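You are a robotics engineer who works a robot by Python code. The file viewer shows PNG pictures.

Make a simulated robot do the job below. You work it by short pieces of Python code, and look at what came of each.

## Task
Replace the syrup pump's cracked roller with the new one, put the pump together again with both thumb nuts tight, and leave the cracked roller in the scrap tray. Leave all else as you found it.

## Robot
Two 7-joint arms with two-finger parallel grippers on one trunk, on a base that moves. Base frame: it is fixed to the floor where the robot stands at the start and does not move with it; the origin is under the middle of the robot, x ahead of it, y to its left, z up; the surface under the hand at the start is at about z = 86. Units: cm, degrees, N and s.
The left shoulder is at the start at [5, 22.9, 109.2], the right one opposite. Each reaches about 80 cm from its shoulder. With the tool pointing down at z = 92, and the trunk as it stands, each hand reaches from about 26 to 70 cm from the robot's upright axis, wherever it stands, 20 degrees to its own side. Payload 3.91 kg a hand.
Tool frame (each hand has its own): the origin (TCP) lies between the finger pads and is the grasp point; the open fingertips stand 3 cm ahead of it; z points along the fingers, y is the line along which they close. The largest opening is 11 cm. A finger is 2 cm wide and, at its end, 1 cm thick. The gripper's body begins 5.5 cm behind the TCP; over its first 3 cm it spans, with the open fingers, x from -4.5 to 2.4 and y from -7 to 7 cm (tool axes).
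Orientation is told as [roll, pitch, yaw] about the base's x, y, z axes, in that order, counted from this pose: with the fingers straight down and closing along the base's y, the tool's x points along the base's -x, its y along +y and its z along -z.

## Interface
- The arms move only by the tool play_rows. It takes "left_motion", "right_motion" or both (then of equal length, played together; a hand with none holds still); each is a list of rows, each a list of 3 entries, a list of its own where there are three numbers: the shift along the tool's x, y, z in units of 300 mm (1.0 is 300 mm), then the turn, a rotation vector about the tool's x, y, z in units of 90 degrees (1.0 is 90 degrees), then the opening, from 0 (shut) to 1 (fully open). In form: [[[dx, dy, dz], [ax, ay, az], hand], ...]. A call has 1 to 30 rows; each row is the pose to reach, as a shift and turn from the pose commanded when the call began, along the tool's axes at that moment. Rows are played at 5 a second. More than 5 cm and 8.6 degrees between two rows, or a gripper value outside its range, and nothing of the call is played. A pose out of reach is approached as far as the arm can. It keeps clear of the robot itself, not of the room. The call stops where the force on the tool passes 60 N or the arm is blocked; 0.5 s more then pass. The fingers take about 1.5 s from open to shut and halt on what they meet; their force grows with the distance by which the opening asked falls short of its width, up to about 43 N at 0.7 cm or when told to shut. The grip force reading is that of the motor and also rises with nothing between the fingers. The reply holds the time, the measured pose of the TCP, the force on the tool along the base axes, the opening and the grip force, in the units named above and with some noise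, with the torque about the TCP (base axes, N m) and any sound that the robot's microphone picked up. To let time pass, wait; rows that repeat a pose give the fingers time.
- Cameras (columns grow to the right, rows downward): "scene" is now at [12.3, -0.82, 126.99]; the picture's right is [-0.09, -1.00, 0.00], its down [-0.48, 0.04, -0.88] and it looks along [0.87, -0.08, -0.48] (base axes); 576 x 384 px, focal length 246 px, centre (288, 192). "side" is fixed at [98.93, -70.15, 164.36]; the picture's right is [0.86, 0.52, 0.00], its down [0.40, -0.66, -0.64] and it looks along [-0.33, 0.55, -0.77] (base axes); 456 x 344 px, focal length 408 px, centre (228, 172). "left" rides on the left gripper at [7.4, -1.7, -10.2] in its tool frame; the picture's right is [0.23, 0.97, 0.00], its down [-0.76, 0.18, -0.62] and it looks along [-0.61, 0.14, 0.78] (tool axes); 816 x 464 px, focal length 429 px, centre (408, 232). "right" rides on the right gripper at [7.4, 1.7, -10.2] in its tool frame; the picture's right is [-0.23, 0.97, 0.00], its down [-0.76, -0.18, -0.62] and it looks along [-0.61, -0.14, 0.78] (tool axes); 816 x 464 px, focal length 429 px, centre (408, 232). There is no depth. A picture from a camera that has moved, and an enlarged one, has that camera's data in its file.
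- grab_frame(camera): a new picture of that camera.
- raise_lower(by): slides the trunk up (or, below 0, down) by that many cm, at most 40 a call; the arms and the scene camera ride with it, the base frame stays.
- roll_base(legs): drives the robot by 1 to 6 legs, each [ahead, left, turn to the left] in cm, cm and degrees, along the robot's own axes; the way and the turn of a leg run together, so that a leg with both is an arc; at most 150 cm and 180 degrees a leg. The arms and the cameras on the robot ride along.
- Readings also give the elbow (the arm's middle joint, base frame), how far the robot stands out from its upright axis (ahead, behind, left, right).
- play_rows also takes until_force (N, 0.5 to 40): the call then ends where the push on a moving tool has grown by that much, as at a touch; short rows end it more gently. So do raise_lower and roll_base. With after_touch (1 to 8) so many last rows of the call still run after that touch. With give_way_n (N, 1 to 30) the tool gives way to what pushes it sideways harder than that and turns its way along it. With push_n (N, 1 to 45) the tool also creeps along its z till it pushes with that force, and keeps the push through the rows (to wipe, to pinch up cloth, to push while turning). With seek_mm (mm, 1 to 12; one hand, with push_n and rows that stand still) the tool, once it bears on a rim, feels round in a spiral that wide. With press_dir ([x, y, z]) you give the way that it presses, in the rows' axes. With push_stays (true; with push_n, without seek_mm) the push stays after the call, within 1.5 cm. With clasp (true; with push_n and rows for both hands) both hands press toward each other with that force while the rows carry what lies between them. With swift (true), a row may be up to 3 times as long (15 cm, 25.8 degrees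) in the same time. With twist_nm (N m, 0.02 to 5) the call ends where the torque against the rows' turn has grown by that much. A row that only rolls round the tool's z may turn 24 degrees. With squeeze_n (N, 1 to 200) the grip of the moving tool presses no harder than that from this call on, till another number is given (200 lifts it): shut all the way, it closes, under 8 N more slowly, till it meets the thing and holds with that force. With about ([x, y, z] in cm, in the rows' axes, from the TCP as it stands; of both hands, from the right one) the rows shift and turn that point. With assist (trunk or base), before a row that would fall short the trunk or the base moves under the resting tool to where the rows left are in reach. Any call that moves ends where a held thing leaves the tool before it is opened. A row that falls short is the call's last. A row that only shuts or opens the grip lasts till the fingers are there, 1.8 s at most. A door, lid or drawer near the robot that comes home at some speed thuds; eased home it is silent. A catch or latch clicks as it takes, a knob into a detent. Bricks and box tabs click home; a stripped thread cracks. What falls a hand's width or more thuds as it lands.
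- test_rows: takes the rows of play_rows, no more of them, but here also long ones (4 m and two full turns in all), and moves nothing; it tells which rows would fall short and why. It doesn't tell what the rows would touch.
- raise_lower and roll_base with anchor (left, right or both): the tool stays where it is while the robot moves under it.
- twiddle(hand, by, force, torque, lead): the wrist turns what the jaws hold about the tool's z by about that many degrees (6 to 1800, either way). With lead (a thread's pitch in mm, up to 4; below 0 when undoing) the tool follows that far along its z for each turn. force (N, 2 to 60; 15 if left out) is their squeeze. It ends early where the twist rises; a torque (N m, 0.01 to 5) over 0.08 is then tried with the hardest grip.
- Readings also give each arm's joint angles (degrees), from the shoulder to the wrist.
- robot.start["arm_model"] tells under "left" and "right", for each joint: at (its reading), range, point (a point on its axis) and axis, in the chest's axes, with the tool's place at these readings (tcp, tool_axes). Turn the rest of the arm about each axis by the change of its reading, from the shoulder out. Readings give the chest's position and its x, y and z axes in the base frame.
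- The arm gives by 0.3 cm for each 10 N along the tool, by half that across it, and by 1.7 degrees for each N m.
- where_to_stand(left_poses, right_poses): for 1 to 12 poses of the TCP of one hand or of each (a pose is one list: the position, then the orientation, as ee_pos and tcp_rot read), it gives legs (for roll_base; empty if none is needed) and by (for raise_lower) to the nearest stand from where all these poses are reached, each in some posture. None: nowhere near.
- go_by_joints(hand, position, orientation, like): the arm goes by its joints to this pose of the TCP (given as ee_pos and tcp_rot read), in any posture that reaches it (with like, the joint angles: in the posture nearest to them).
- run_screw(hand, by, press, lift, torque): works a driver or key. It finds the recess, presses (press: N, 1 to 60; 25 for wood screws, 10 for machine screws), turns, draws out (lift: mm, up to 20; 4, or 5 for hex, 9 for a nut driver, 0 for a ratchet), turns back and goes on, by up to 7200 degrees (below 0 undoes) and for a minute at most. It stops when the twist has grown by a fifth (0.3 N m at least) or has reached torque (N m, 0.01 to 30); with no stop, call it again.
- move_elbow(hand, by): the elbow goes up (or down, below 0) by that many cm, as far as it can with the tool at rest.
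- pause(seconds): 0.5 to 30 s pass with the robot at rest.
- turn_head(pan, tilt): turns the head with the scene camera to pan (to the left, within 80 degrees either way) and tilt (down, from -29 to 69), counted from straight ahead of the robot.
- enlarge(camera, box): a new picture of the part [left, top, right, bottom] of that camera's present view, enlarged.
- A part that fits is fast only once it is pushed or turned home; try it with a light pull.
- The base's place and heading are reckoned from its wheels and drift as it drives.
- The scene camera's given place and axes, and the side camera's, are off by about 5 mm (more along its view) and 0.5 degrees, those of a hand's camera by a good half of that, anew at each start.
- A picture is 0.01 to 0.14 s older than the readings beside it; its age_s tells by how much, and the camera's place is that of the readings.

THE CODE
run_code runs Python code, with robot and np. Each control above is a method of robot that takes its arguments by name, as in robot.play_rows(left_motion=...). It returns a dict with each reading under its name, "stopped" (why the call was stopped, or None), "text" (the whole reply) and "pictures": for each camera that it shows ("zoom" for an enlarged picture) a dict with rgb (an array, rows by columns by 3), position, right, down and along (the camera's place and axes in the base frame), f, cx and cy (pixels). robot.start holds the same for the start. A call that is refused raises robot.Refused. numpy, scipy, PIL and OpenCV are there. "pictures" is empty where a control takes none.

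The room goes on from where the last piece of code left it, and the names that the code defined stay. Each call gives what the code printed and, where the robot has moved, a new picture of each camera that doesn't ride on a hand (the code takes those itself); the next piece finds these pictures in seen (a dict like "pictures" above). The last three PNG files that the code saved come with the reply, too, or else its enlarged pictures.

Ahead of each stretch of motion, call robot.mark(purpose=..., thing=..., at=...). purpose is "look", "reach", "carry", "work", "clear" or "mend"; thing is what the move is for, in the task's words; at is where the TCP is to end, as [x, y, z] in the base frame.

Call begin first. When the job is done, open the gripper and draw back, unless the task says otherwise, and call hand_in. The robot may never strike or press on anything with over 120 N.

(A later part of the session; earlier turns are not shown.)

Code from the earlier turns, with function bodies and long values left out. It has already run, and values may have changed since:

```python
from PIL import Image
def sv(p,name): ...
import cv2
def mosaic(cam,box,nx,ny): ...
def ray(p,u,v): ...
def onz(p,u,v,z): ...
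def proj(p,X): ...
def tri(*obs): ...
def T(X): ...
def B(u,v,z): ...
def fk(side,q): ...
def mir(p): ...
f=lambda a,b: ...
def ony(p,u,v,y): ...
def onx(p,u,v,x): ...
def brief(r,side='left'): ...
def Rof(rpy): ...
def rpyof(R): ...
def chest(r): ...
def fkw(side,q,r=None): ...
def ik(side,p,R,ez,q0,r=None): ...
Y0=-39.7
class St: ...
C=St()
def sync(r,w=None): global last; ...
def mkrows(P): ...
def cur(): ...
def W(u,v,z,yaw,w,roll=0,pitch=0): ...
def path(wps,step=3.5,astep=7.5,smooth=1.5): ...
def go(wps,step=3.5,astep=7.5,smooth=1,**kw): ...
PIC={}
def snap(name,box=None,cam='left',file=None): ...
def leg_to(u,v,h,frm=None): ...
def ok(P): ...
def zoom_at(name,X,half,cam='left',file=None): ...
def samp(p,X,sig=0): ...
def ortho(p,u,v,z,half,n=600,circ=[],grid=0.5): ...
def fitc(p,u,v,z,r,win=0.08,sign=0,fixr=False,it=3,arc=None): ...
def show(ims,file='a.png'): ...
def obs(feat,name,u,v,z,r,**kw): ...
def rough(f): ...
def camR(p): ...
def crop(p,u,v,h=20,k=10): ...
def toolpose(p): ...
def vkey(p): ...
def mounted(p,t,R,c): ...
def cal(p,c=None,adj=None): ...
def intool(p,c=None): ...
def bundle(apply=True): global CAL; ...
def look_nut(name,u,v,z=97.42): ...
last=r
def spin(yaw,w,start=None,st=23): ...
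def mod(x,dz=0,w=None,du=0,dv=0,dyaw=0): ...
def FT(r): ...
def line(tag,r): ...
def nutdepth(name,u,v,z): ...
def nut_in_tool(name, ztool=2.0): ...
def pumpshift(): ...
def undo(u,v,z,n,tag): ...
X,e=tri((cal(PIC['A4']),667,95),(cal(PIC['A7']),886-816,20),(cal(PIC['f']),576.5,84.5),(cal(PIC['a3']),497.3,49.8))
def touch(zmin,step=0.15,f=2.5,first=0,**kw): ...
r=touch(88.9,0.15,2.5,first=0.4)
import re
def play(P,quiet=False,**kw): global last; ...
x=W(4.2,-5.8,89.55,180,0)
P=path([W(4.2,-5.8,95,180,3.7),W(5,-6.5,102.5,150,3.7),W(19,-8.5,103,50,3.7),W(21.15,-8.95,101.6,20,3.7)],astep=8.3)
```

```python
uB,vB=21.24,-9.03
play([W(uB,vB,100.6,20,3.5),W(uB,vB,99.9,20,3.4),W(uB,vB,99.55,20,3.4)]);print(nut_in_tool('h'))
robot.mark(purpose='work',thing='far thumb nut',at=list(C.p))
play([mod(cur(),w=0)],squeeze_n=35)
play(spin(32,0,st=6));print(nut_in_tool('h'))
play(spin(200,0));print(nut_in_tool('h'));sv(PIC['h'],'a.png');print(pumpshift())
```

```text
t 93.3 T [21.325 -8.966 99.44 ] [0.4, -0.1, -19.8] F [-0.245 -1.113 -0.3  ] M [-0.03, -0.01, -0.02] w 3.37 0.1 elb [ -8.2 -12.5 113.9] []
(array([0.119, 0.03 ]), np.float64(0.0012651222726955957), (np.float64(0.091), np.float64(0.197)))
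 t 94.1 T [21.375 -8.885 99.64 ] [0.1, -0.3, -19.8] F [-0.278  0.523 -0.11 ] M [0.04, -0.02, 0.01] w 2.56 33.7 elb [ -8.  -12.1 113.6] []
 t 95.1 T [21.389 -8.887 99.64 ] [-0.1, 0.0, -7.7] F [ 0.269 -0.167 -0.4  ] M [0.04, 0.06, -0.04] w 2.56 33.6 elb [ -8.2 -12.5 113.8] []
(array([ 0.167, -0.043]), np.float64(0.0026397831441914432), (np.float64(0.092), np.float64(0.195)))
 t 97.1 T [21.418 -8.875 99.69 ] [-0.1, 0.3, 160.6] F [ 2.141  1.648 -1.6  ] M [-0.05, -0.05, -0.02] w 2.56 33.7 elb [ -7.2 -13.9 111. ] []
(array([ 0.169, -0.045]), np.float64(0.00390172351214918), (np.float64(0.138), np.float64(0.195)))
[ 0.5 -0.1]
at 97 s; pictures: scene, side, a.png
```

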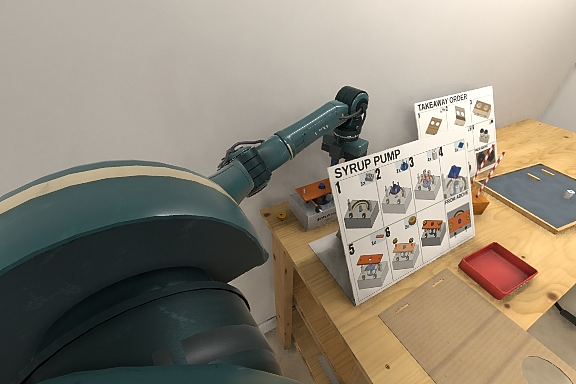

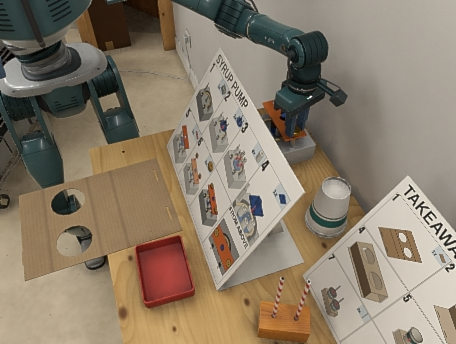

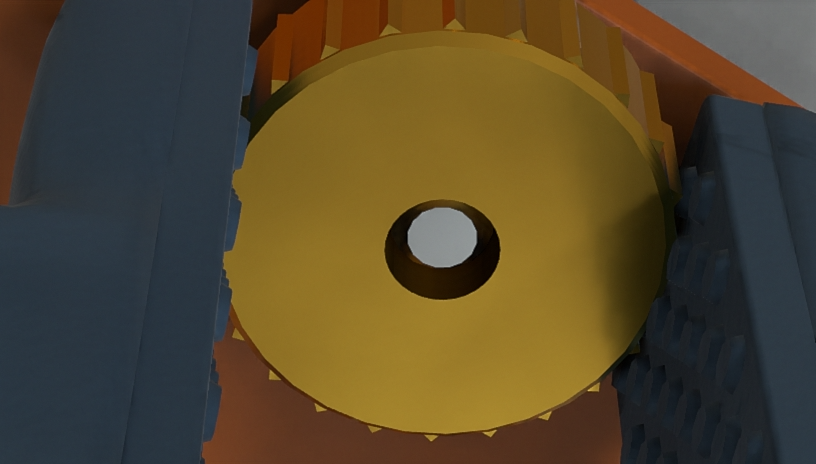

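```python
def undo(u,v,z,n,tag,pull=True):
    for i in range(n):
        P=[mod(cur(),w=3.4),W(u,v,z,C.e[2]-Y0-7,3.4)];P+=spin(20,3.4,P[-1]);P.append(mod(P[-1],w=0));P+=spin(200,0,P[-1])
        if pull:P+=[mod(P[-1],.42)]*3
        r=play(P,quiet=True,squeeze_n=15);line(f'stroke {i}',r);print('   ',nut_in_tool(tag));z+=0.05
        if r['stopped'] or (pull and FT(r)[2]>-2) or T(r['left_elbow'])[1]<-15.5:break
    return z,i+1
zB,n=undo(uB-.03,vB+.03,99.55,6,'uB',False);print(zB,n)
```

```text
stroke 0 t 102.5 T [21.452 -8.9   99.67 ] [0.0, 0.4, 160.3] F [3.831 1.491 0.4  ] M [-0.15, -0.08, -0.04] w 2.56 13.0 elb [ -7.6 -13.8 111. ] []
    (array([ 0.094, -0.038]), np.float64(0.0024179884128313067), (np.float64(0.189), np.float64(0.194)))
stroke 1 t 108.0 T [21.288 -8.75  99.69 ] [0.0, 0.4, 160.2] F [4.635 0.209 0.4  ] M [-0.13, -0.05, -0.06] w 2.56 12.8 elb [ -7.4 -13.6 111.4] []
    (array([ 0.106, -0.045]), np.float64(0.0037052482403585607), (np.float64(0.233), np.float64(0.191)))
stroke 2 t 113.8 T [21.388 -8.823 99.85 ] [-0.1, 0.4, 160.3] F [3.716 1.786 0.7  ] M [-0.11, -0.1, -0.03] w 2.56 12.4 elb [ -7.8 -13.5 111.7] []
    (array([ 0.141, -0.05 ]), np.float64(0.004040715705522863), (np.float64(0.27), np.float64(0.183)))
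stroke 3 t 119.7 T [21.344 -8.833 99.84 ] [-0.1, 0.7, 160.6] F [3.843 0.851 1.6  ] M [-0.03, -0.06, -0.01] w 2.56 12.6 elb [ -8.  -13.6 111.9] []
    (array([ 0.139, -0.041]), np.float64(0.0026527054335134803), (np.float64(0.353), np.float64(0.156)))
stroke 4 t 125.8 T [21.293 -8.771 99.92 ] [0.0, 0.7, 160.5] F [4.841 0.9   1.1  ] M [-0.07, -0.11, -0.05] w 2.56 12.6 elb [ -7.8 -13.1 112.1] []
    (array([ 0.154, -0.053]), np.float64(0.004032283413602095), (np.float64(0.397), np.float64(0.129)))
stroke 5 t 131.6 T [21.235 -8.78  99.94 ] [0.1, 0.3, 160.7] F [ 2.189 -0.132  0.6  ] M [-0.03, 0.02, -0.01] w 2.56 12.2 elb [ -8.  -13.  112.1] []
    (array([ 0.199, -0.047]), np.float64(0.003945365404716711), (np.float64(0.501), np.float64(0.055)))
99.84999999999998 6
at 132 s; pictures: scene, side, 209_zoom.png, 211_zoom.png, 213_zoom.png
```

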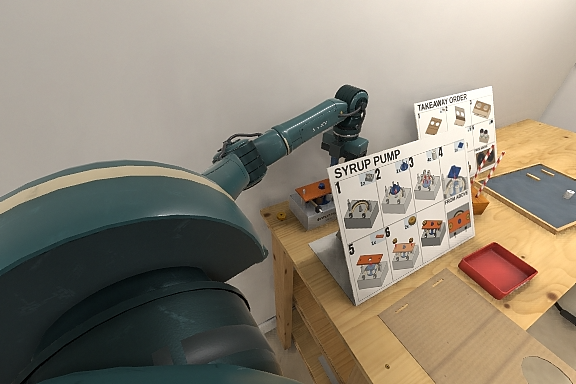

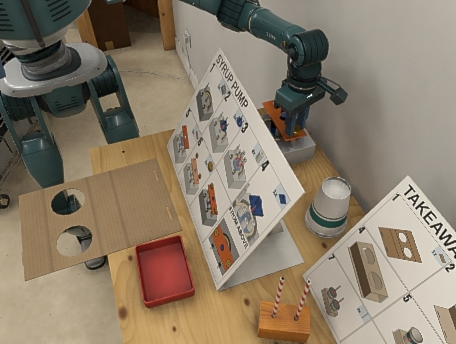

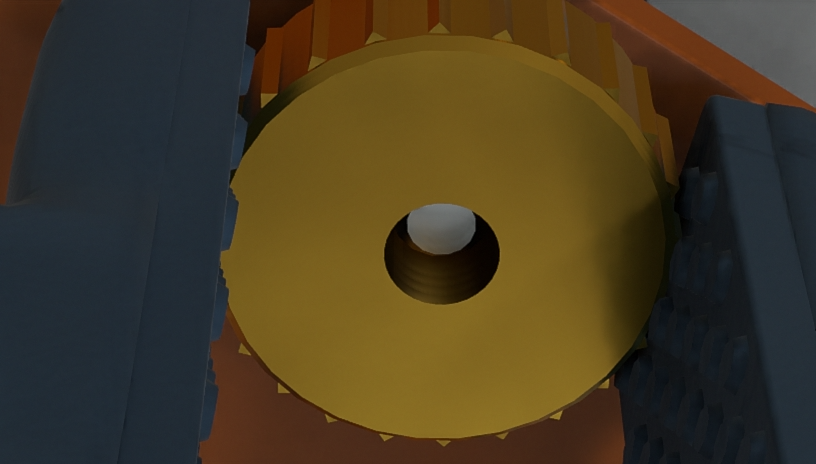

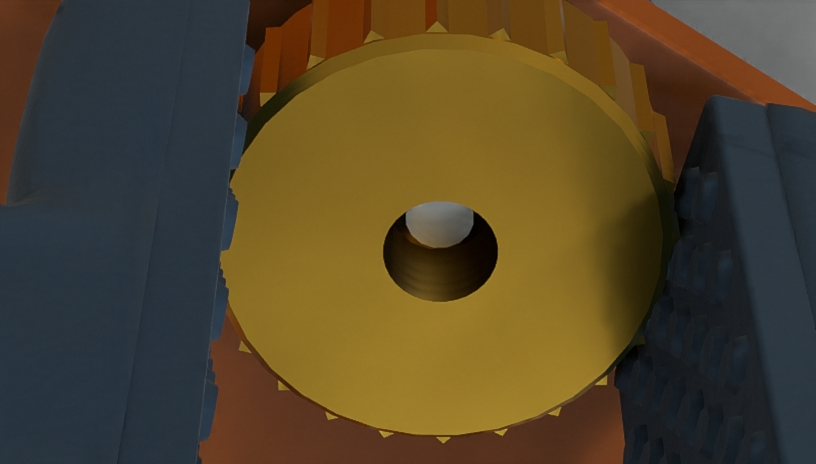

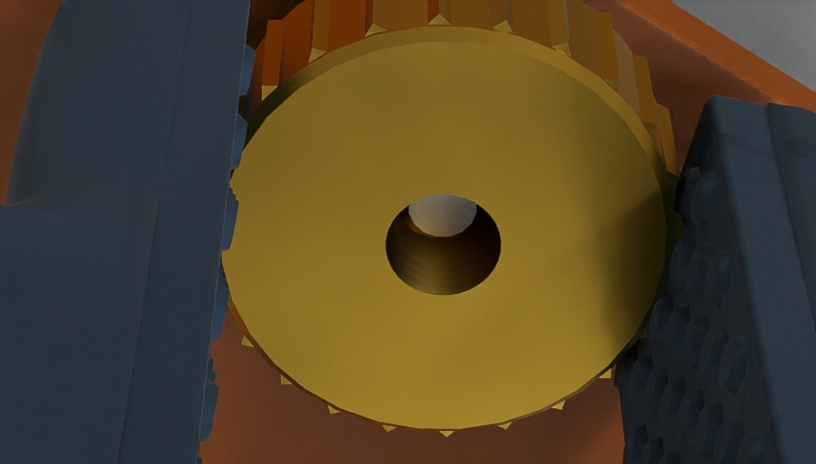

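```python
zB,n=undo(uB,vB+.05,zB,4,'uB',True);print(zB,n,pumpshift());sv(PIC['uB'],'a.png');zoom_at('g1',B(21,-9,97),3,'side','b.png');
```

```text
stroke 0 t 137.4 T [21.324 -8.824 99.95 ] [0.1, 0.2, 160.4] F [ 4.137  0.809 -4.46 ] M [-0.08, -0.07, -0.01] w 2.56 12.5 elb [ -7.9 -12.9 112.4] []
    (array([ 0.136, -0.046]), np.float64(0.0038941516200973747), (None,))
stroke 1 t 144.4 T [ 21.443  -8.842 100.33 ] [-0.1, -0.1, 160.5] F [ 0.057 -0.147 -0.64 ] M [-0.03, 0.01, 0.02] w 2.56 12.2 elb [ -7.9 -13.3 112.9] []
    (array([ 0.177, -0.047]), np.float64(0.0038094612553768725), (None,))
99.94999999999997 2 [ 0.43 -0.08]
at 144 s; pictures: scene, side, a.png, b.png
```

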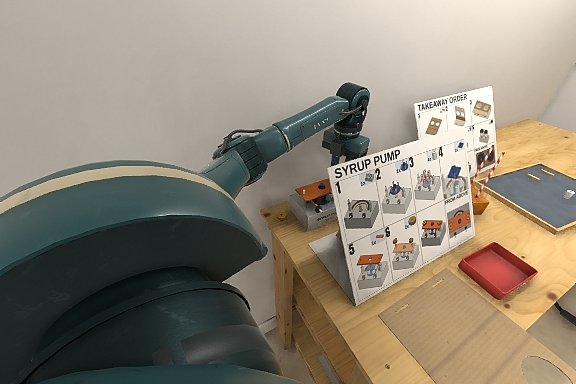

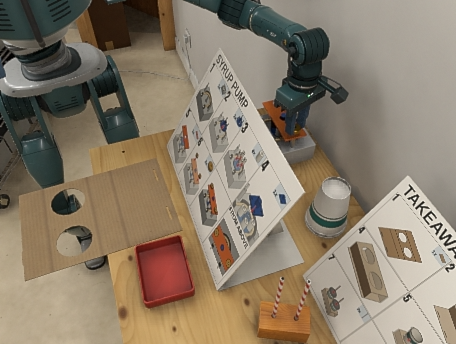

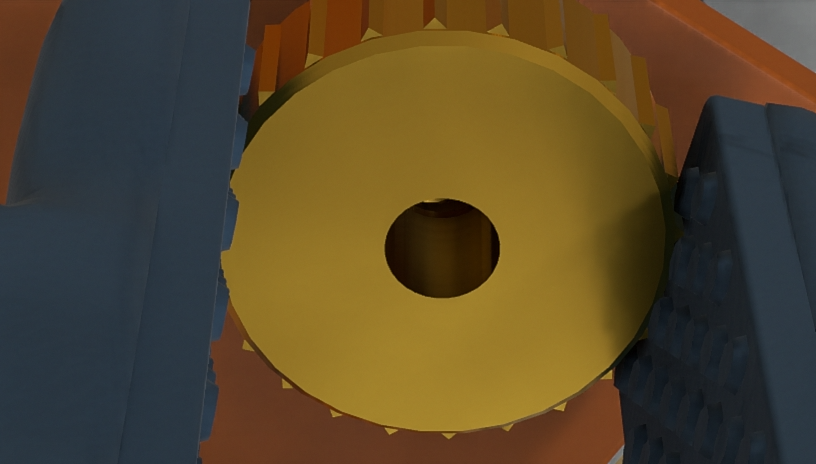

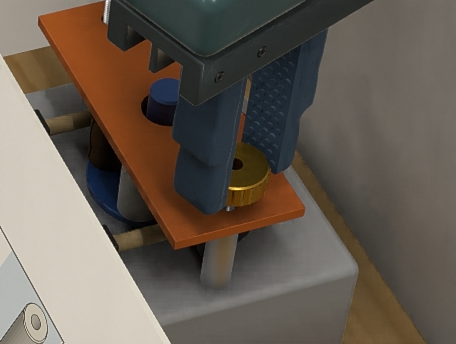

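```python
robot.mark(purpose='carry',thing='far thumb nut',at=list(B(4.2,-10.6,89.55)))
x=cur()
P=[mod(x,.5),mod(x,1.2),mod(x,2.0,du=-.3,dyaw=-2),W(19,-9,102.8,195,0),W(15.5,-9.3,102.9,191,0),W(12,-9.7,102.9,187,0),W(8.5,-10.1,102.7,184,0),W(5.5,-10.5,101.6,181,0),W(4.3,-10.6,98.8,180,0),W(4.2,-10.6,95.5,180,0),W(4.2,-10.6,92.8,180,0),W(4.2,-10.6,91.0,180,0),W(4.2,-10.6,90.2,180,0)]
if ok(P):
    r=play(P)
    if not r['stopped']:
        r=touch(89.0,0.15,2.5);print(T(C.p),C.e)
    zoom_at('g2',B(7,-8,93),9,'scene','c.png');snap('h',file='a.png')
```

```text
t 147.5 T [  4.324 -10.499  90.16 ] [0.0, -0.1, 140.6] F [-0.025  0.499 -0.7  ] M [-0.01, 0.0, -0.02] w 2.56 12.3 elb [-24.4  -7.3 118. ] []
STOP stopped in row 6 (left hand): the force on the tool changed by as much as was asked; the commanded pose now lies on the row's line, as far along as the tool got
 t 149.2 T [  4.305 -10.476  89.67 ] [0.0, -0.1, 140.6] F [ 0.064 -0.077  0.8  ] M [-0.04, -0.01, 0.01] w 2.56 13.4 elb [-24.3  -7.4 118. ] []
[  4.2  -10.6   89.67] [  0.    0.  140.3]
at 149 s; pictures: scene, side, c.png, a.png
```

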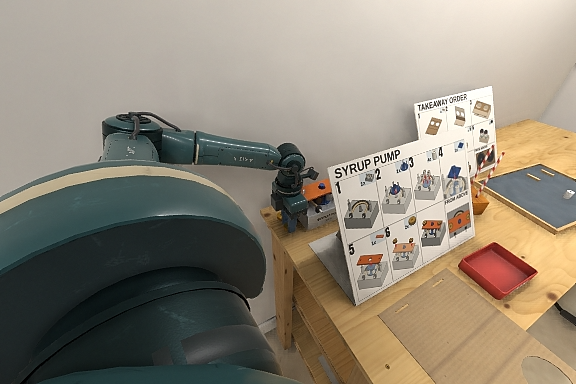

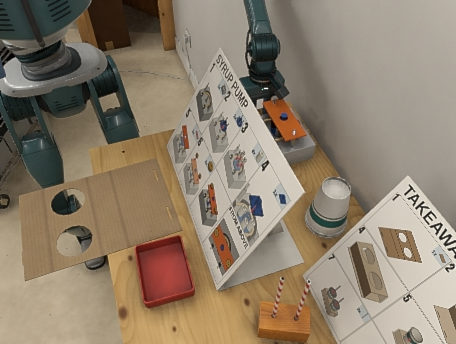

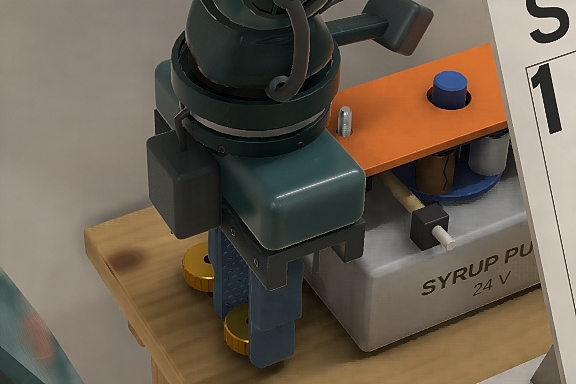

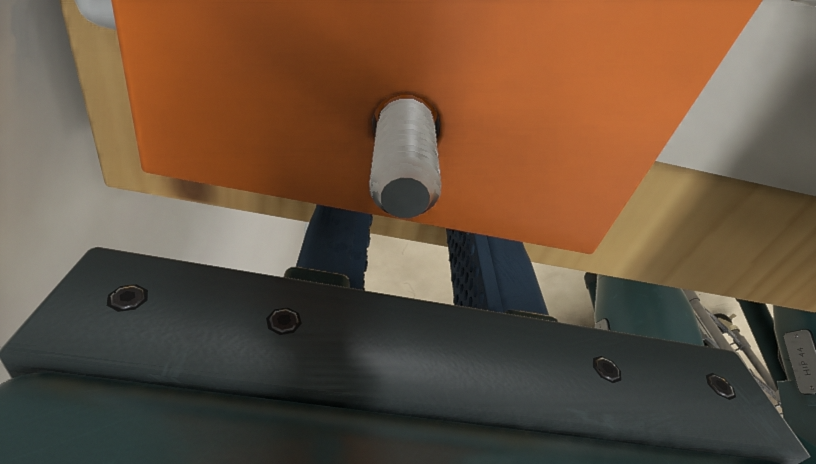

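```python
PIC['studclose']=PIC['h']
robot.mark(purpose='clear',thing='far thumb nut',at=list(B(4.2,-10.6,93)))
play([mod(cur(),-.05,w=3.6)],quiet=True)
robot.mark(purpose='reach',thing='pump cover',at=list(B(15.45,-9,98.7)))
P=path([W(4.2,-10.6,94,180,3.6),W(4.4,-10.4,102.5,180,5.5),W(12,-9.3,103.3,180.7,6.8),W(15.45,-9.08,102.5,180.7,6.8)])
if ok(P):
    play(P);snap('c1',file='a.png');zoom_at('c1z',B(9.7,-9,96.5),2.2,file='b.png');zoom_at('g2',B(9,-9,94),5,'scene','c.png');
```

```text
t 152.0 T [ 15.436  -9.059 102.58 ] [0.1, 0.1, 141.2] F [ 0.129  0.627 -0.5  ] M [-0.03, 0.02, 0.04] w 6.66 0.0 elb [-13.6  -9.7 113.7] []
at 152 s; pictures: scene, side, a.png, b.png, c.png
```

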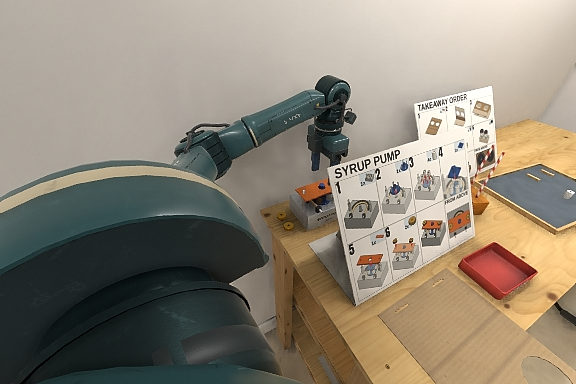

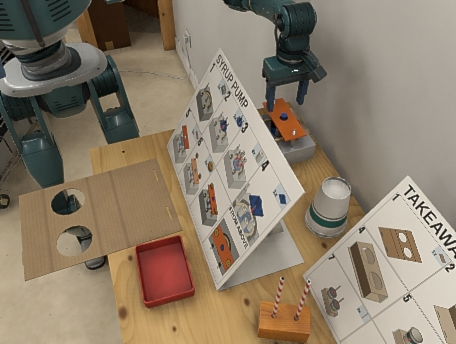

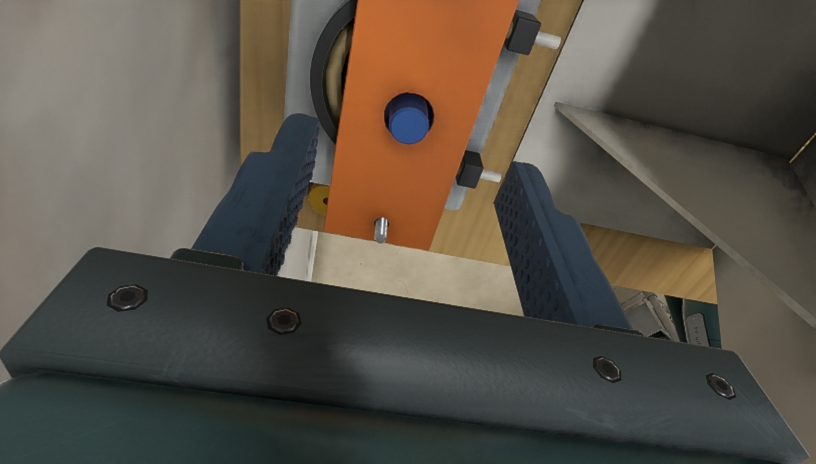

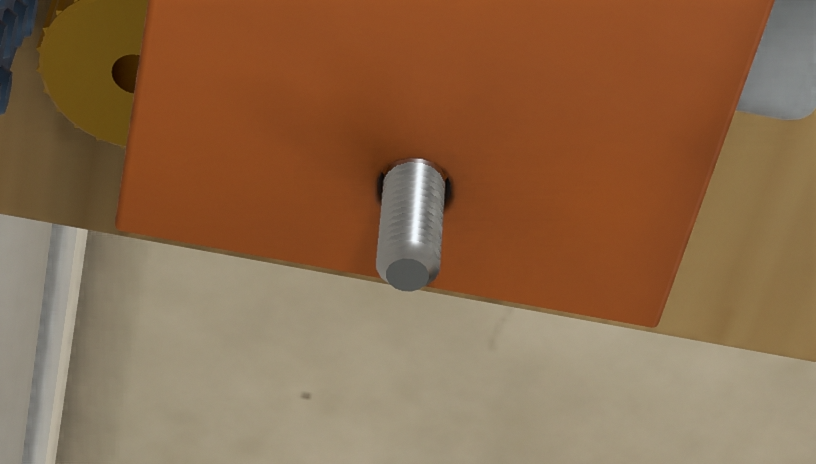

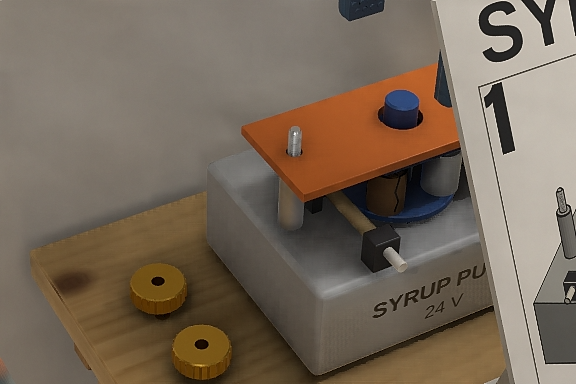

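```python
for nm,ob in [('back',[('studclose',142,171),('c1z',116,230),('a2',475,70.5),('a3',445,132.5),('f',360,306),('A4',404,403)]),('front',[('studclose',594,253),('c1z',658,327),('a2',402.5,10.5),('a3',418.5,24),('a4',465,76)]),('stud',[('studclose',405,197.5),('c1z',407,274.5),('A4',405,223),('f',357,151)])]:
    X,e=tri(*[(cal(PIC[n]),a,b) for n,a,b in ob]);print(nm,T(X),e)
zoom_at('c1k',B(15.4,-9,96.2),2.4)
print(fitc(PIC['c1k'],15.4,-8.97,97.1,0.70,win=0.05),T(cal(PIC['c1'])['t']))
show([ortho(PIC['c1'],14.5,-9,95.93,7,900,grid=1)])
p=zoom_at('g2',B(8.5,-11.6,95.8),1,'scene');q=zoom_at('g1',B(22.5,-9,95.8),2,'side')
print(p['f']/np.linalg.norm(B(8.5,-11.6,95.8)-p['position']),proj(p,B(8.5,-11.6,95.8))-proj(p,B(8.5,-11.6,94.8)),proj(q,B(22.5,-11.6,95.8))-proj(q,B(22.5,-11.6,94.8)))
Image.fromarray(cv2.resize(p['rgb'],None,fx=2,fy=2,interpolation=cv2.INTER_CUBIC)).save('b.png');Image.fromarray(cv2.resize(q['rgb'],None,fx=2,fy=2,interpolation=cv2.INTER_CUBIC)).save('c.png')
```

```text
back [ 8.454 -6.242 95.788] [0.079 0.023 0.067 0.02  0.068 0.048]
front [  8.571 -11.776  95.813] [0.066 0.048 0.02  0.031 0.04 ]
stud [ 9.687 -8.975 97.136] [0.082 0.041 0.037 0.066]
[15.441 -8.943  0.712  0.016] [ 15.37   -9.098 102.583]
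22.663980852797433 [  1.028 -17.222] [  2.758 -17.844]
at 152 s; pictures: a.png, b.png, c.png
```

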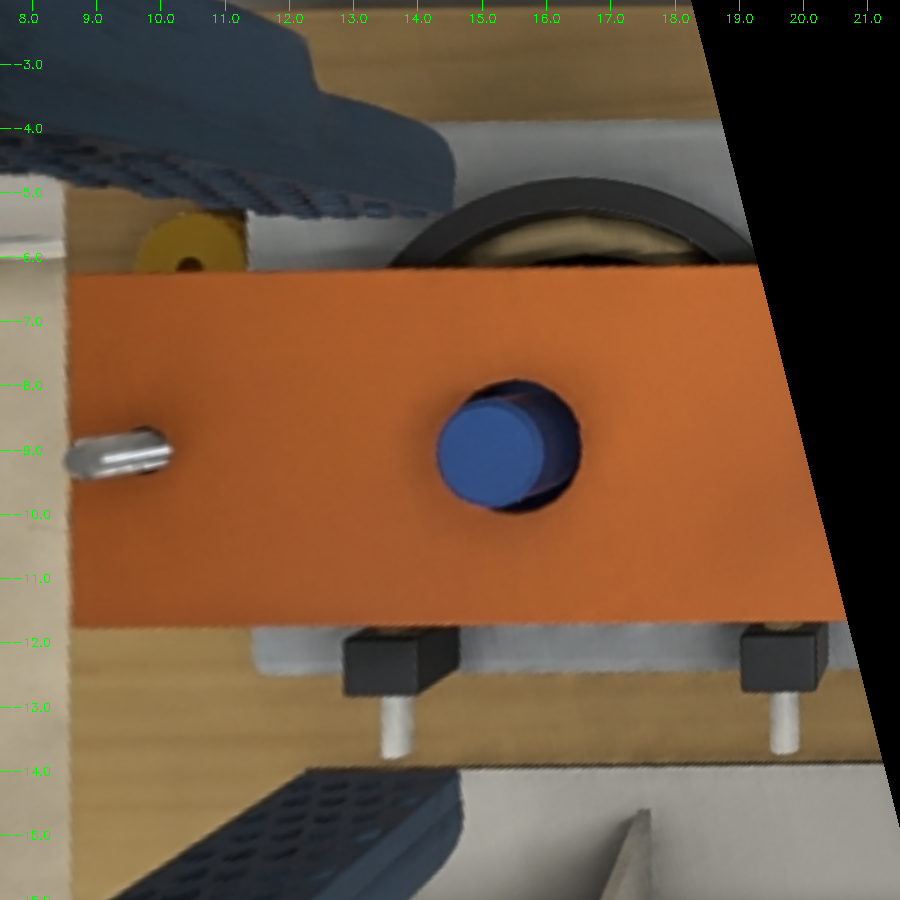

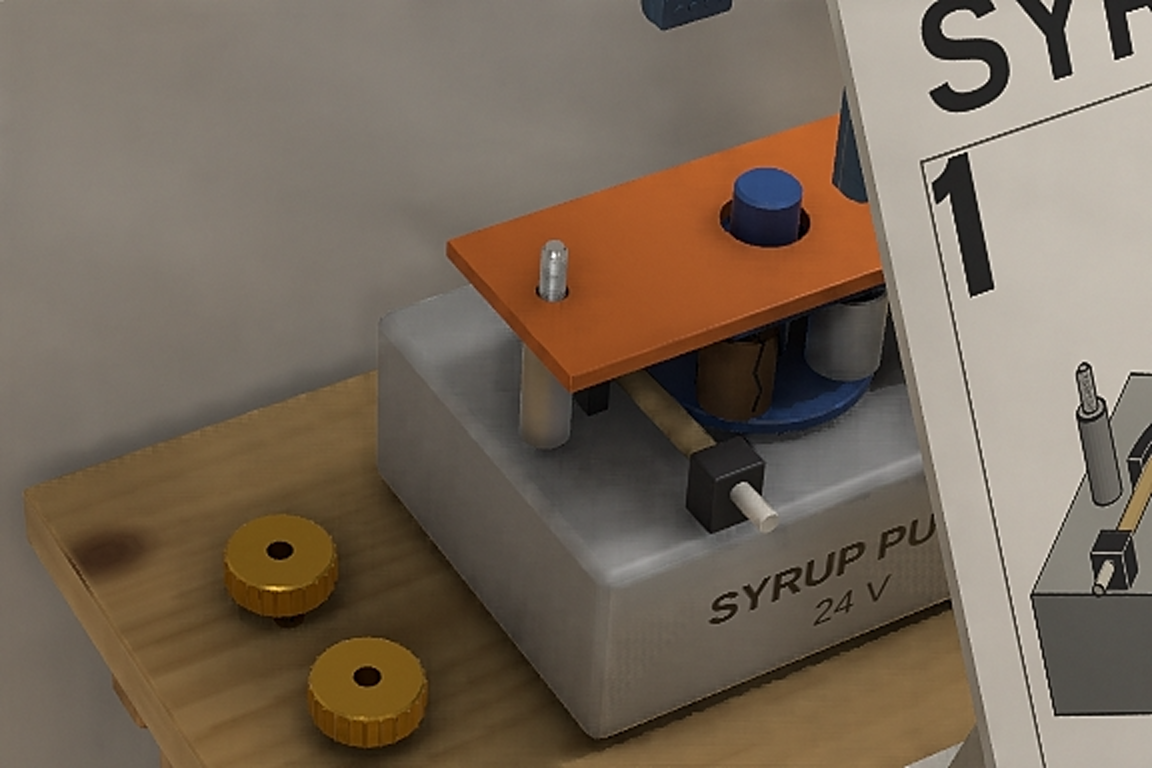

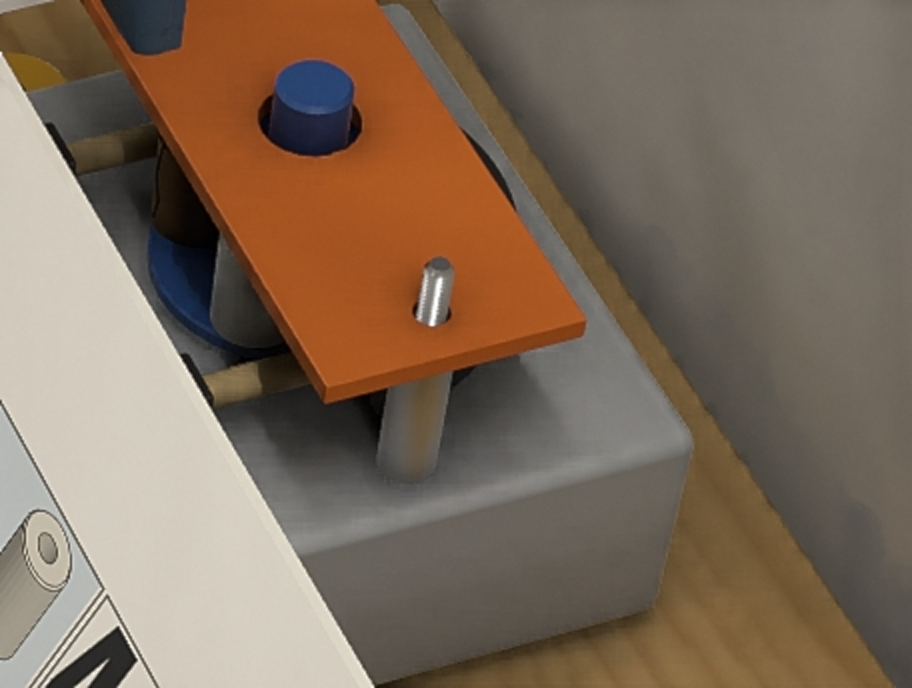

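```python
play([W(15.48,-9.03,z,180.6,6.5) for z in(100.8,99.5,98.8,98.45)])
p=snap('c2',file='a.png');zoom_at('c2z',B(9.7,-9,96.5),2.4);q=cal(p);print(T(q['t']))
zoom_at('g1',B(15.5,-11,95.8),2,'side','b.png');zoom_at('g2',B(14,-10,95.8),1,'scene','c.png');
```

```text
t 153.1 T [15.559 -8.8   98.37 ] [0.1, 0.1, 141.2] F [-0.436 -0.102 -0.1  ] M [0.02, -0.02, 0.02] w 6.66 0.1 elb [-14.3  -9.8 113. ] []
[15.496 -8.881 98.38 ]
at 153 s; pictures: scene, side, a.png, b.png, c.png
```

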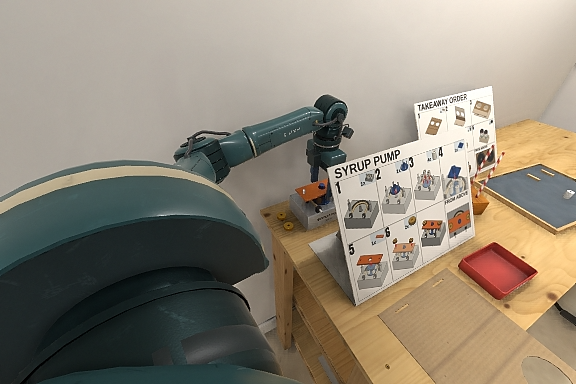

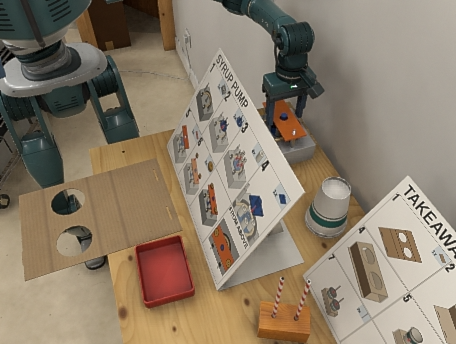

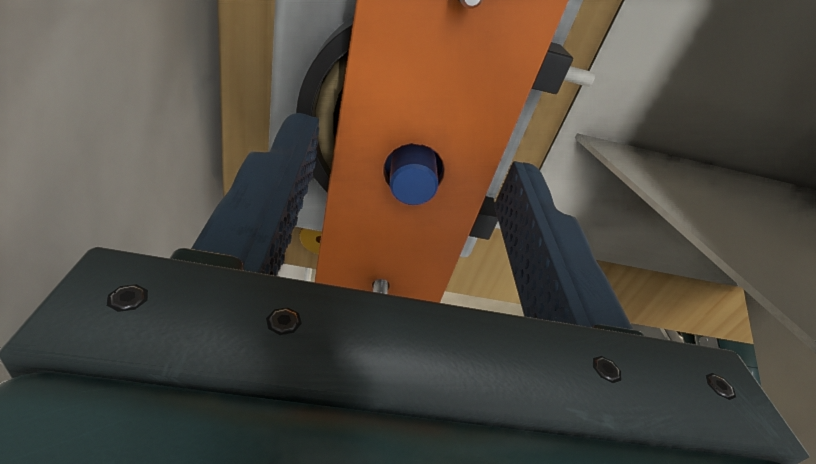

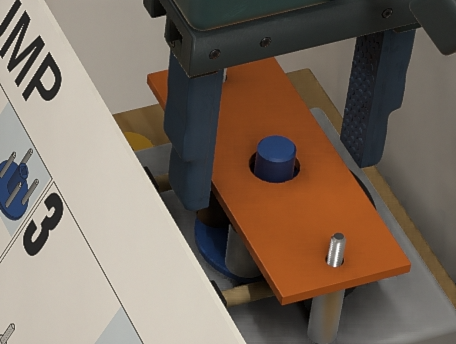

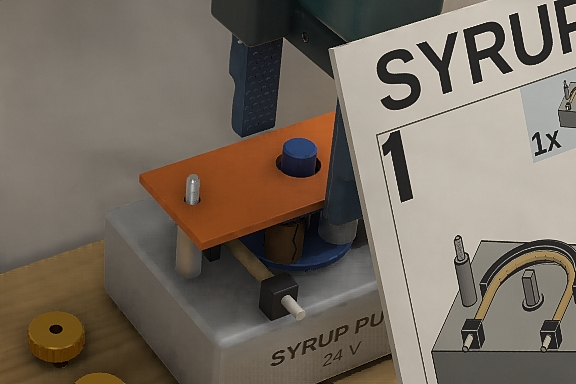

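```python
play([mod(cur(),w=0,dv=-.05)]+[mod(cur(),w=0,dv=-.05)]*4,squeeze_n=25)
def cover_pics(tag):
    snap(tag);snap(tag+'K',[338,133,476,211]);snap(tag+'A',[305,240,460,328]);snap(tag+'B',[400,0,538,78])
    snap(tag+'s',[250,85,326,142],'side');snap(tag+'c',[265,165,361,229],'scene')
cover_pics('cov0')
print(T(cal(PIC['cov0'])['t']))
robot.mark(purpose='carry',thing='pump cover',at=list(B(4.2,-47.5,89)))
x=cur();r=play([mod(x,a) for a in(.3,.6,1,1.4,1.8,2.3,2.8)],until_force=6)
cover_pics('cov1')
Image.fromarray(np.vstack([np.hstack([PIC[t]['rgb'],PIC[t+'A']['rgb']]) for t in('cov0','cov1')])).save('a.png')
show([PIC['cov0s']['rgb'],PIC['cov1s']['rgb']],'b.png');show([PIC['cov0c']['rgb'],PIC['cov1c']['rgb']],'c.png')
P1=path([W(13,-10,119.3,150,0),W(5,-40,119.3,100,0),W(4.2,-47.5,108,90,0),W(4.2,-47.5,92,90,0)])
P2=path([W(6,-10,103,120,0),W(-2.5,-14,103,90,0),W(-2.5,-36,100,90,0),W(4.2,-47.5,95,90,0),W(4.2,-47.5,92,90,0)])
print(len(P1),ok(P1),len(P2),ok(P2))
```

```text
t 154.9 T [15.559 -8.8   98.36 ] [0.1, 0.2, 140.8] F [0.041 0.138 0.32 ] M [-0.03, 0.0, 0.0] w 5.51 21.8 elb [-14.3  -9.8 113. ] []
[15.494 -8.927 98.387]
 t 156.7 T [ 15.41   -8.808 101.34 ] [0.1, 0.3, 140.8] F [-0.601  0.411 -0.2  ] M [-0.01, -0.01, -0.03] w 5.51 22.4 elb [-13.9  -9.9 113.6] []
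left hand would fall short: row 19, 20 (row 19: joint 4 at its end (1 is at the shoulder); short by 2.4 cm and 0.0 degrees; another posture of the arm reaches the last pose; with assist the robot looks for a place from which the rows are in reach)
25 True 26 False
at 157 s; pictures: scene, side, a.png, b.png, c.png
```

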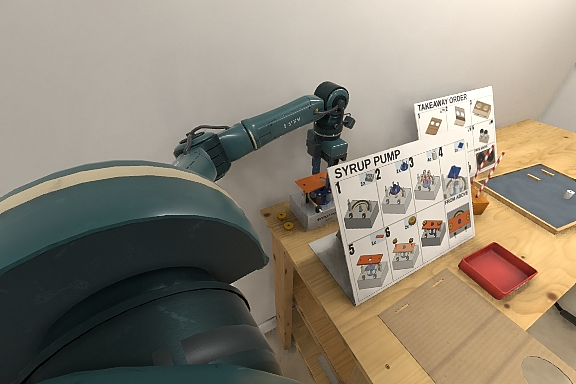

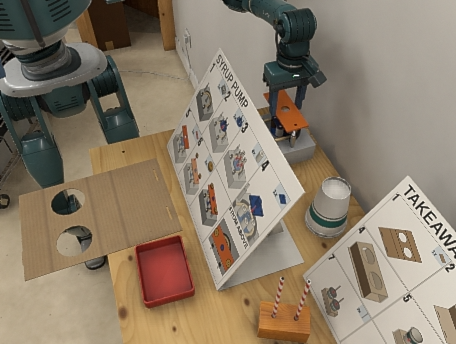

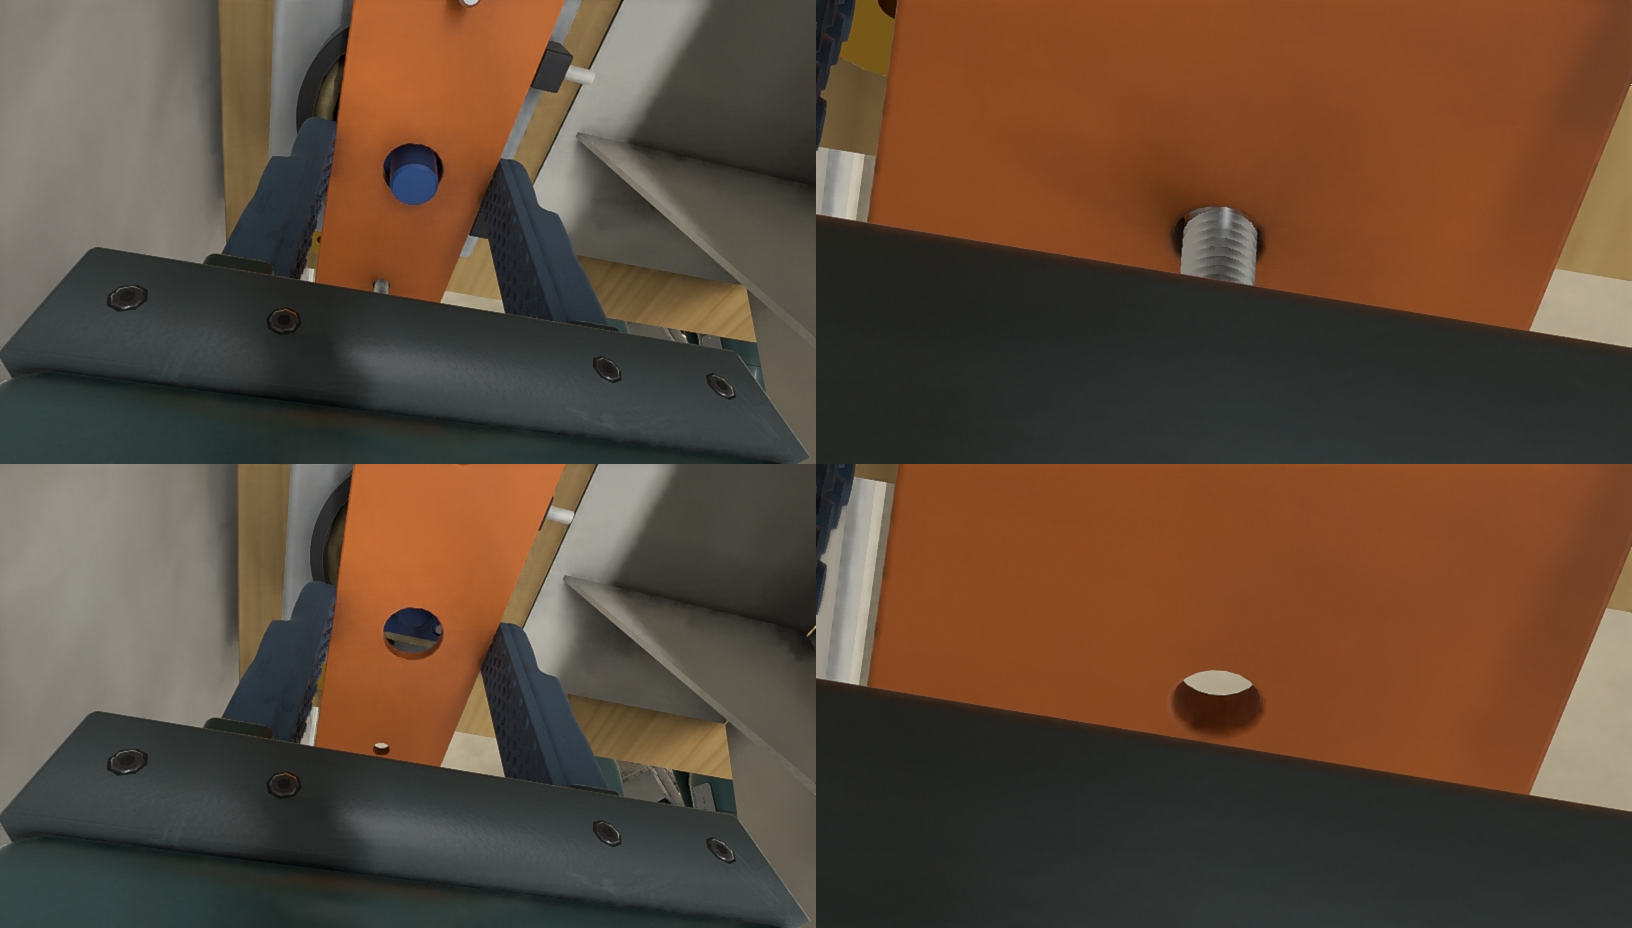

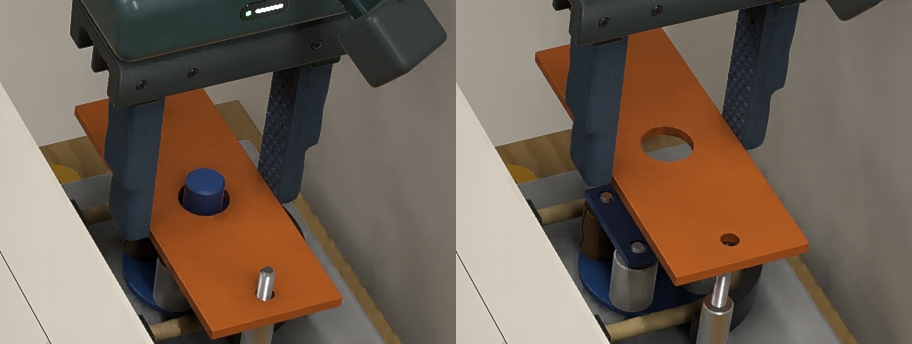

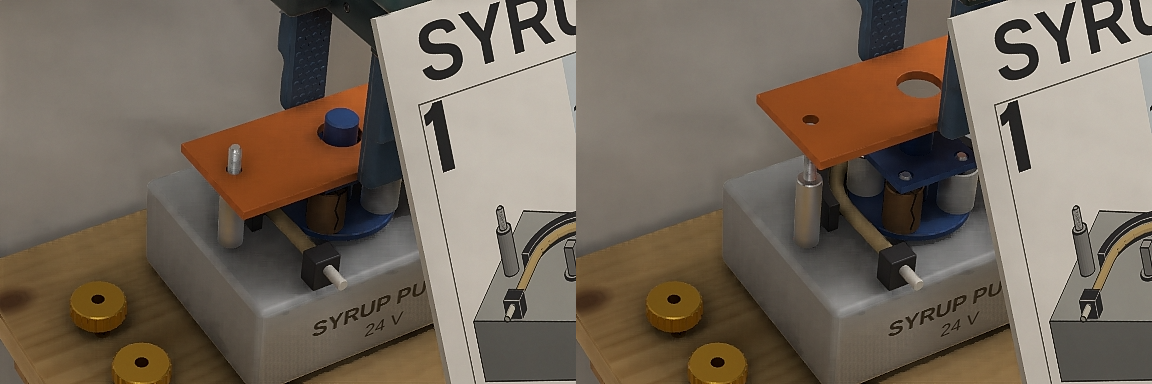

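```python
CARD=np.array([[u,-36.8+15*t,86.3+26.4*t] for u in np.arange(5.9,48,1.) for t in np.linspace(0,1,31)])
def clear(q=None):
    q=last['left_joint angles'] if q is None else q
    pts=fkw('left',q)[2];s,e,w=T(pts[1]),T(pts[3]),T(pts[5]);out=[]
    for a,b,rad in[(s,e,5.5),(e,e+1e-6,6.8),(e,w,5.0)]:
        d=b-a;t=np.clip((CARD-a)@d/(d@d),0,1);out.append(np.linalg.norm(CARD-a-t[:,None]*d,axis=1).min()-rad)
    return np.round(out,1)
P=path([W(13,-10,119.3,150,0),W(5,-40,119.3,100,0),W(4.2,-47.5,110,90,0)])
if ok(P):
    r=play(P);print(r['left_joint angles'],clear())
    for ez in[115,118,121,124,127]:
        q,e,el=ik('left',B(4.2,-47.5,89),Rof([0,0,Y0+90]),ez,np.array(r['left_joint angles']));print(ez,q.round(),el,clear(q))
    snap('h',file='a.png')
    show([ortho(PIC['h'],6,-47,86,14,800,grid=2)],'b.png')
```

```text
t 161.1 T [  4.235 -47.511 109.9  ] [0.3, -0.1, 50.6] F [-0.256  0.308 -0.2  ] M [-0.03, 0.01, -0.01] w 5.51 21.8 elb [ -0.9 -17.9 127.8] []
[104.2, 37.4, -88.2, 127.8, -74.5, 91.3, -6.3] [11.6 10.3 11.5]
115 [  77.   36. -105.  124. -111.   78.   -6.] [ -0.512 -18.647 115.   ] [2.  0.7 1. ]
118 [  84.   34. -112.  124. -109.   72.   -3.] [  0.682 -19.369 118.   ] [2.3 1.  1.3]
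121 [  91.   31. -120.  124. -106.   65.   -1.] [  1.739 -20.506 121.   ] [3.9 2.6 2.9]
124 [  98.   27. -127.  124. -104.   59.    1.] [  2.645 -22.097 123.999] [6.3 5.  5.2]
127 [ 104.   22. -133.  124. -101.   51.    3.] [  3.375 -24.217 126.999] [9.2 7.9 7.8]
at 161 s; pictures: scene, side, a.png, b.png
```

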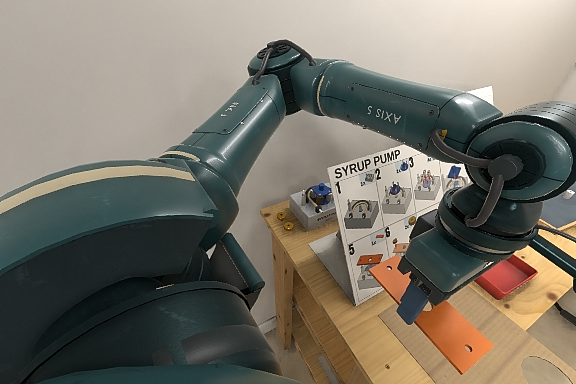

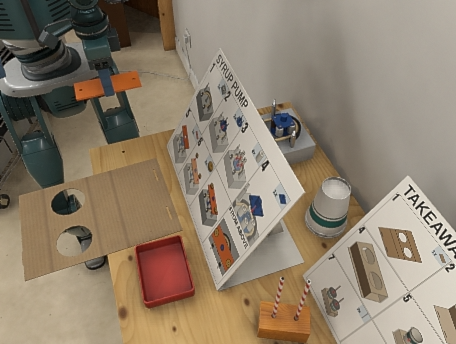

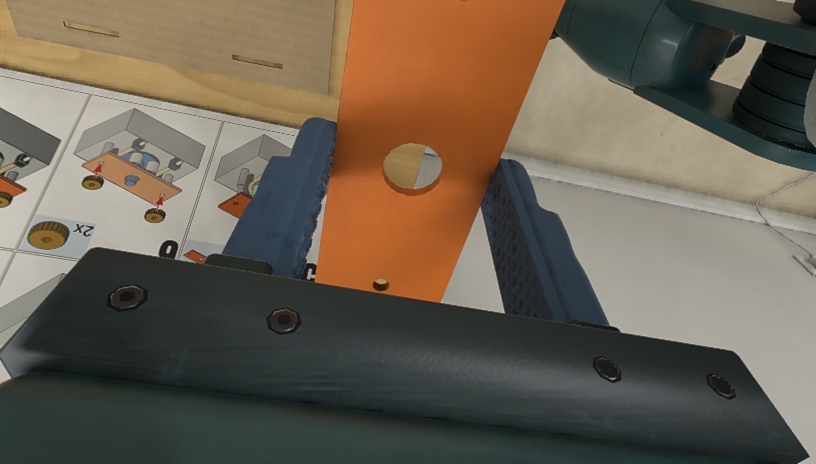

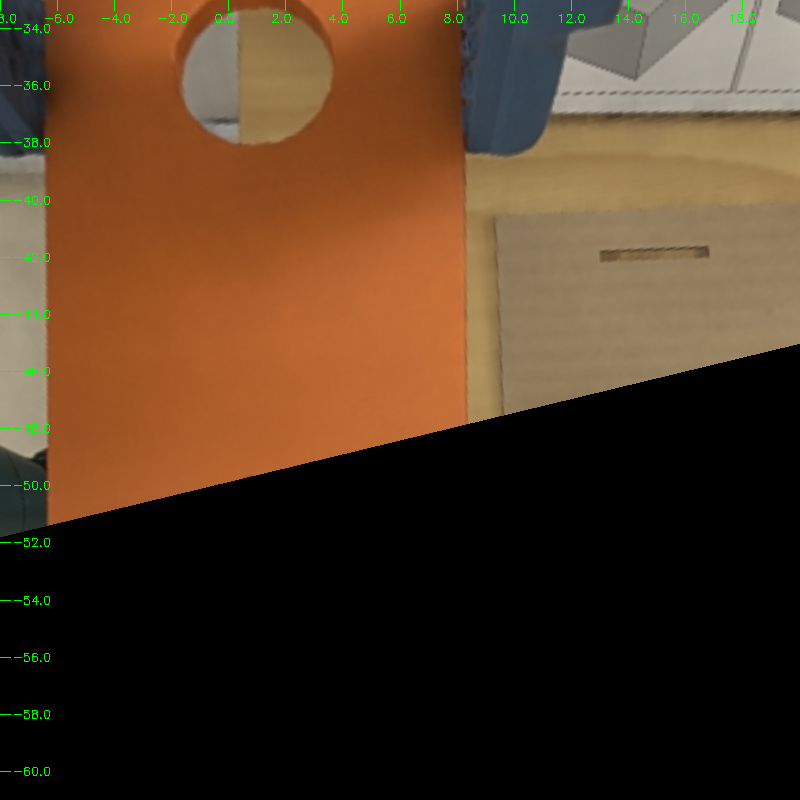

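```python
r=play([W(4.5,-47.3,z,90,0) for z in(108,105,101.5,98.5,96.5)]);print(clear())
if clear().min()>4.5:
    r=play([W(4.5,-47.3,z,90,0) for z in(94,91.8,90.4,89.7)]);print(clear())
    r=touch(88.4,0.15,2.5);print(T(C.p),C.e,clear())
    snap('covT',file='a.png');zoom_at('g2',B(4.5,-47.3,87),6,'scene','c.png')
```

```text
t 162.5 T [  4.659 -47.145  96.37 ] [0.1, -0.1, 50.1] F [-0.922  0.015 -0.6  ] M [-0.03, 0.0, 0.01] w 5.51 21.6 elb [ -0.  -18.1 120.7] []
[5.3 4.  3.9]
at 162 s; pictures: scene, side
```

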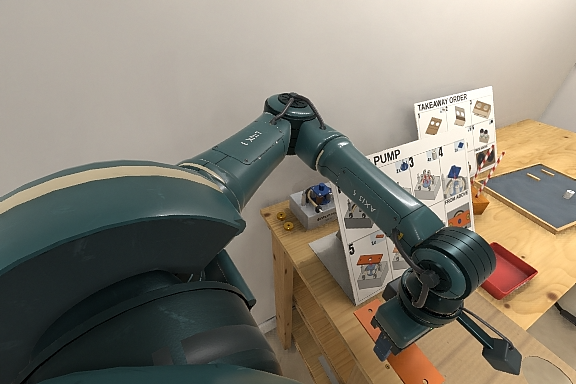

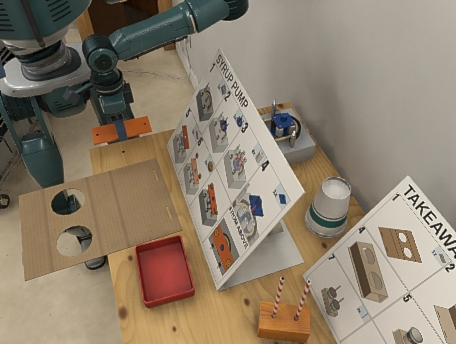

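```python
r=robot.move_elbow(hand='left',by=7);last=r;line('elbow',r);print(clear())
r=play([W(4.5,-47.3,z,90,0) for z in(94.5,92,90.4,89.7)]);print(clear())
if clear().min()>2:
    r=touch(88.4,0.15,2.5);print(T(C.p),C.e,clear())
    snap('covT',file='a.png');zoom_at('g2',B(4.5,-47.3,87),6,'side','c.png')
```

```text
elbow t 163.6 T [  4.521 -47.104  96.45 ] [0.2, 0.0, 50.2] F [0.449 0.242 0.6  ] M [0.0, -0.02, 0.02] w 5.51 21.9 elb [  0.5 -19.6 126.8] []
[9.8 8.5 8. ]
 t 164.8 T [  4.543 -47.255  89.76 ] [0.0, -0.2, 50.1] F [ 1.038  0.472 -0.6  ] M [0.0, 0.02, 0.0] w 5.51 22.4 elb [  2.  -20.8 123.1] []
[5.7 4.4 4.3]
STOP stopped in row 6 (left hand): the force on the tool changed by as much as was asked; the commanded pose now lies on the row's line, as far along as the tool got
 t 166.5 T [  4.435 -47.267  89.05 ] [0.2, -0.1, 50.3] F [ 0.229 -0.589 -0.1  ] M [0.02, 0.05, 0.02] w 5.51 22.8 elb [  2.2 -21.  122.7] []
[  4.5  -47.3   89.05] [ 0.   0.  50.3] [5.2 3.9 3.9]
at 166 s; pictures: scene, side, a.png, c.png
```

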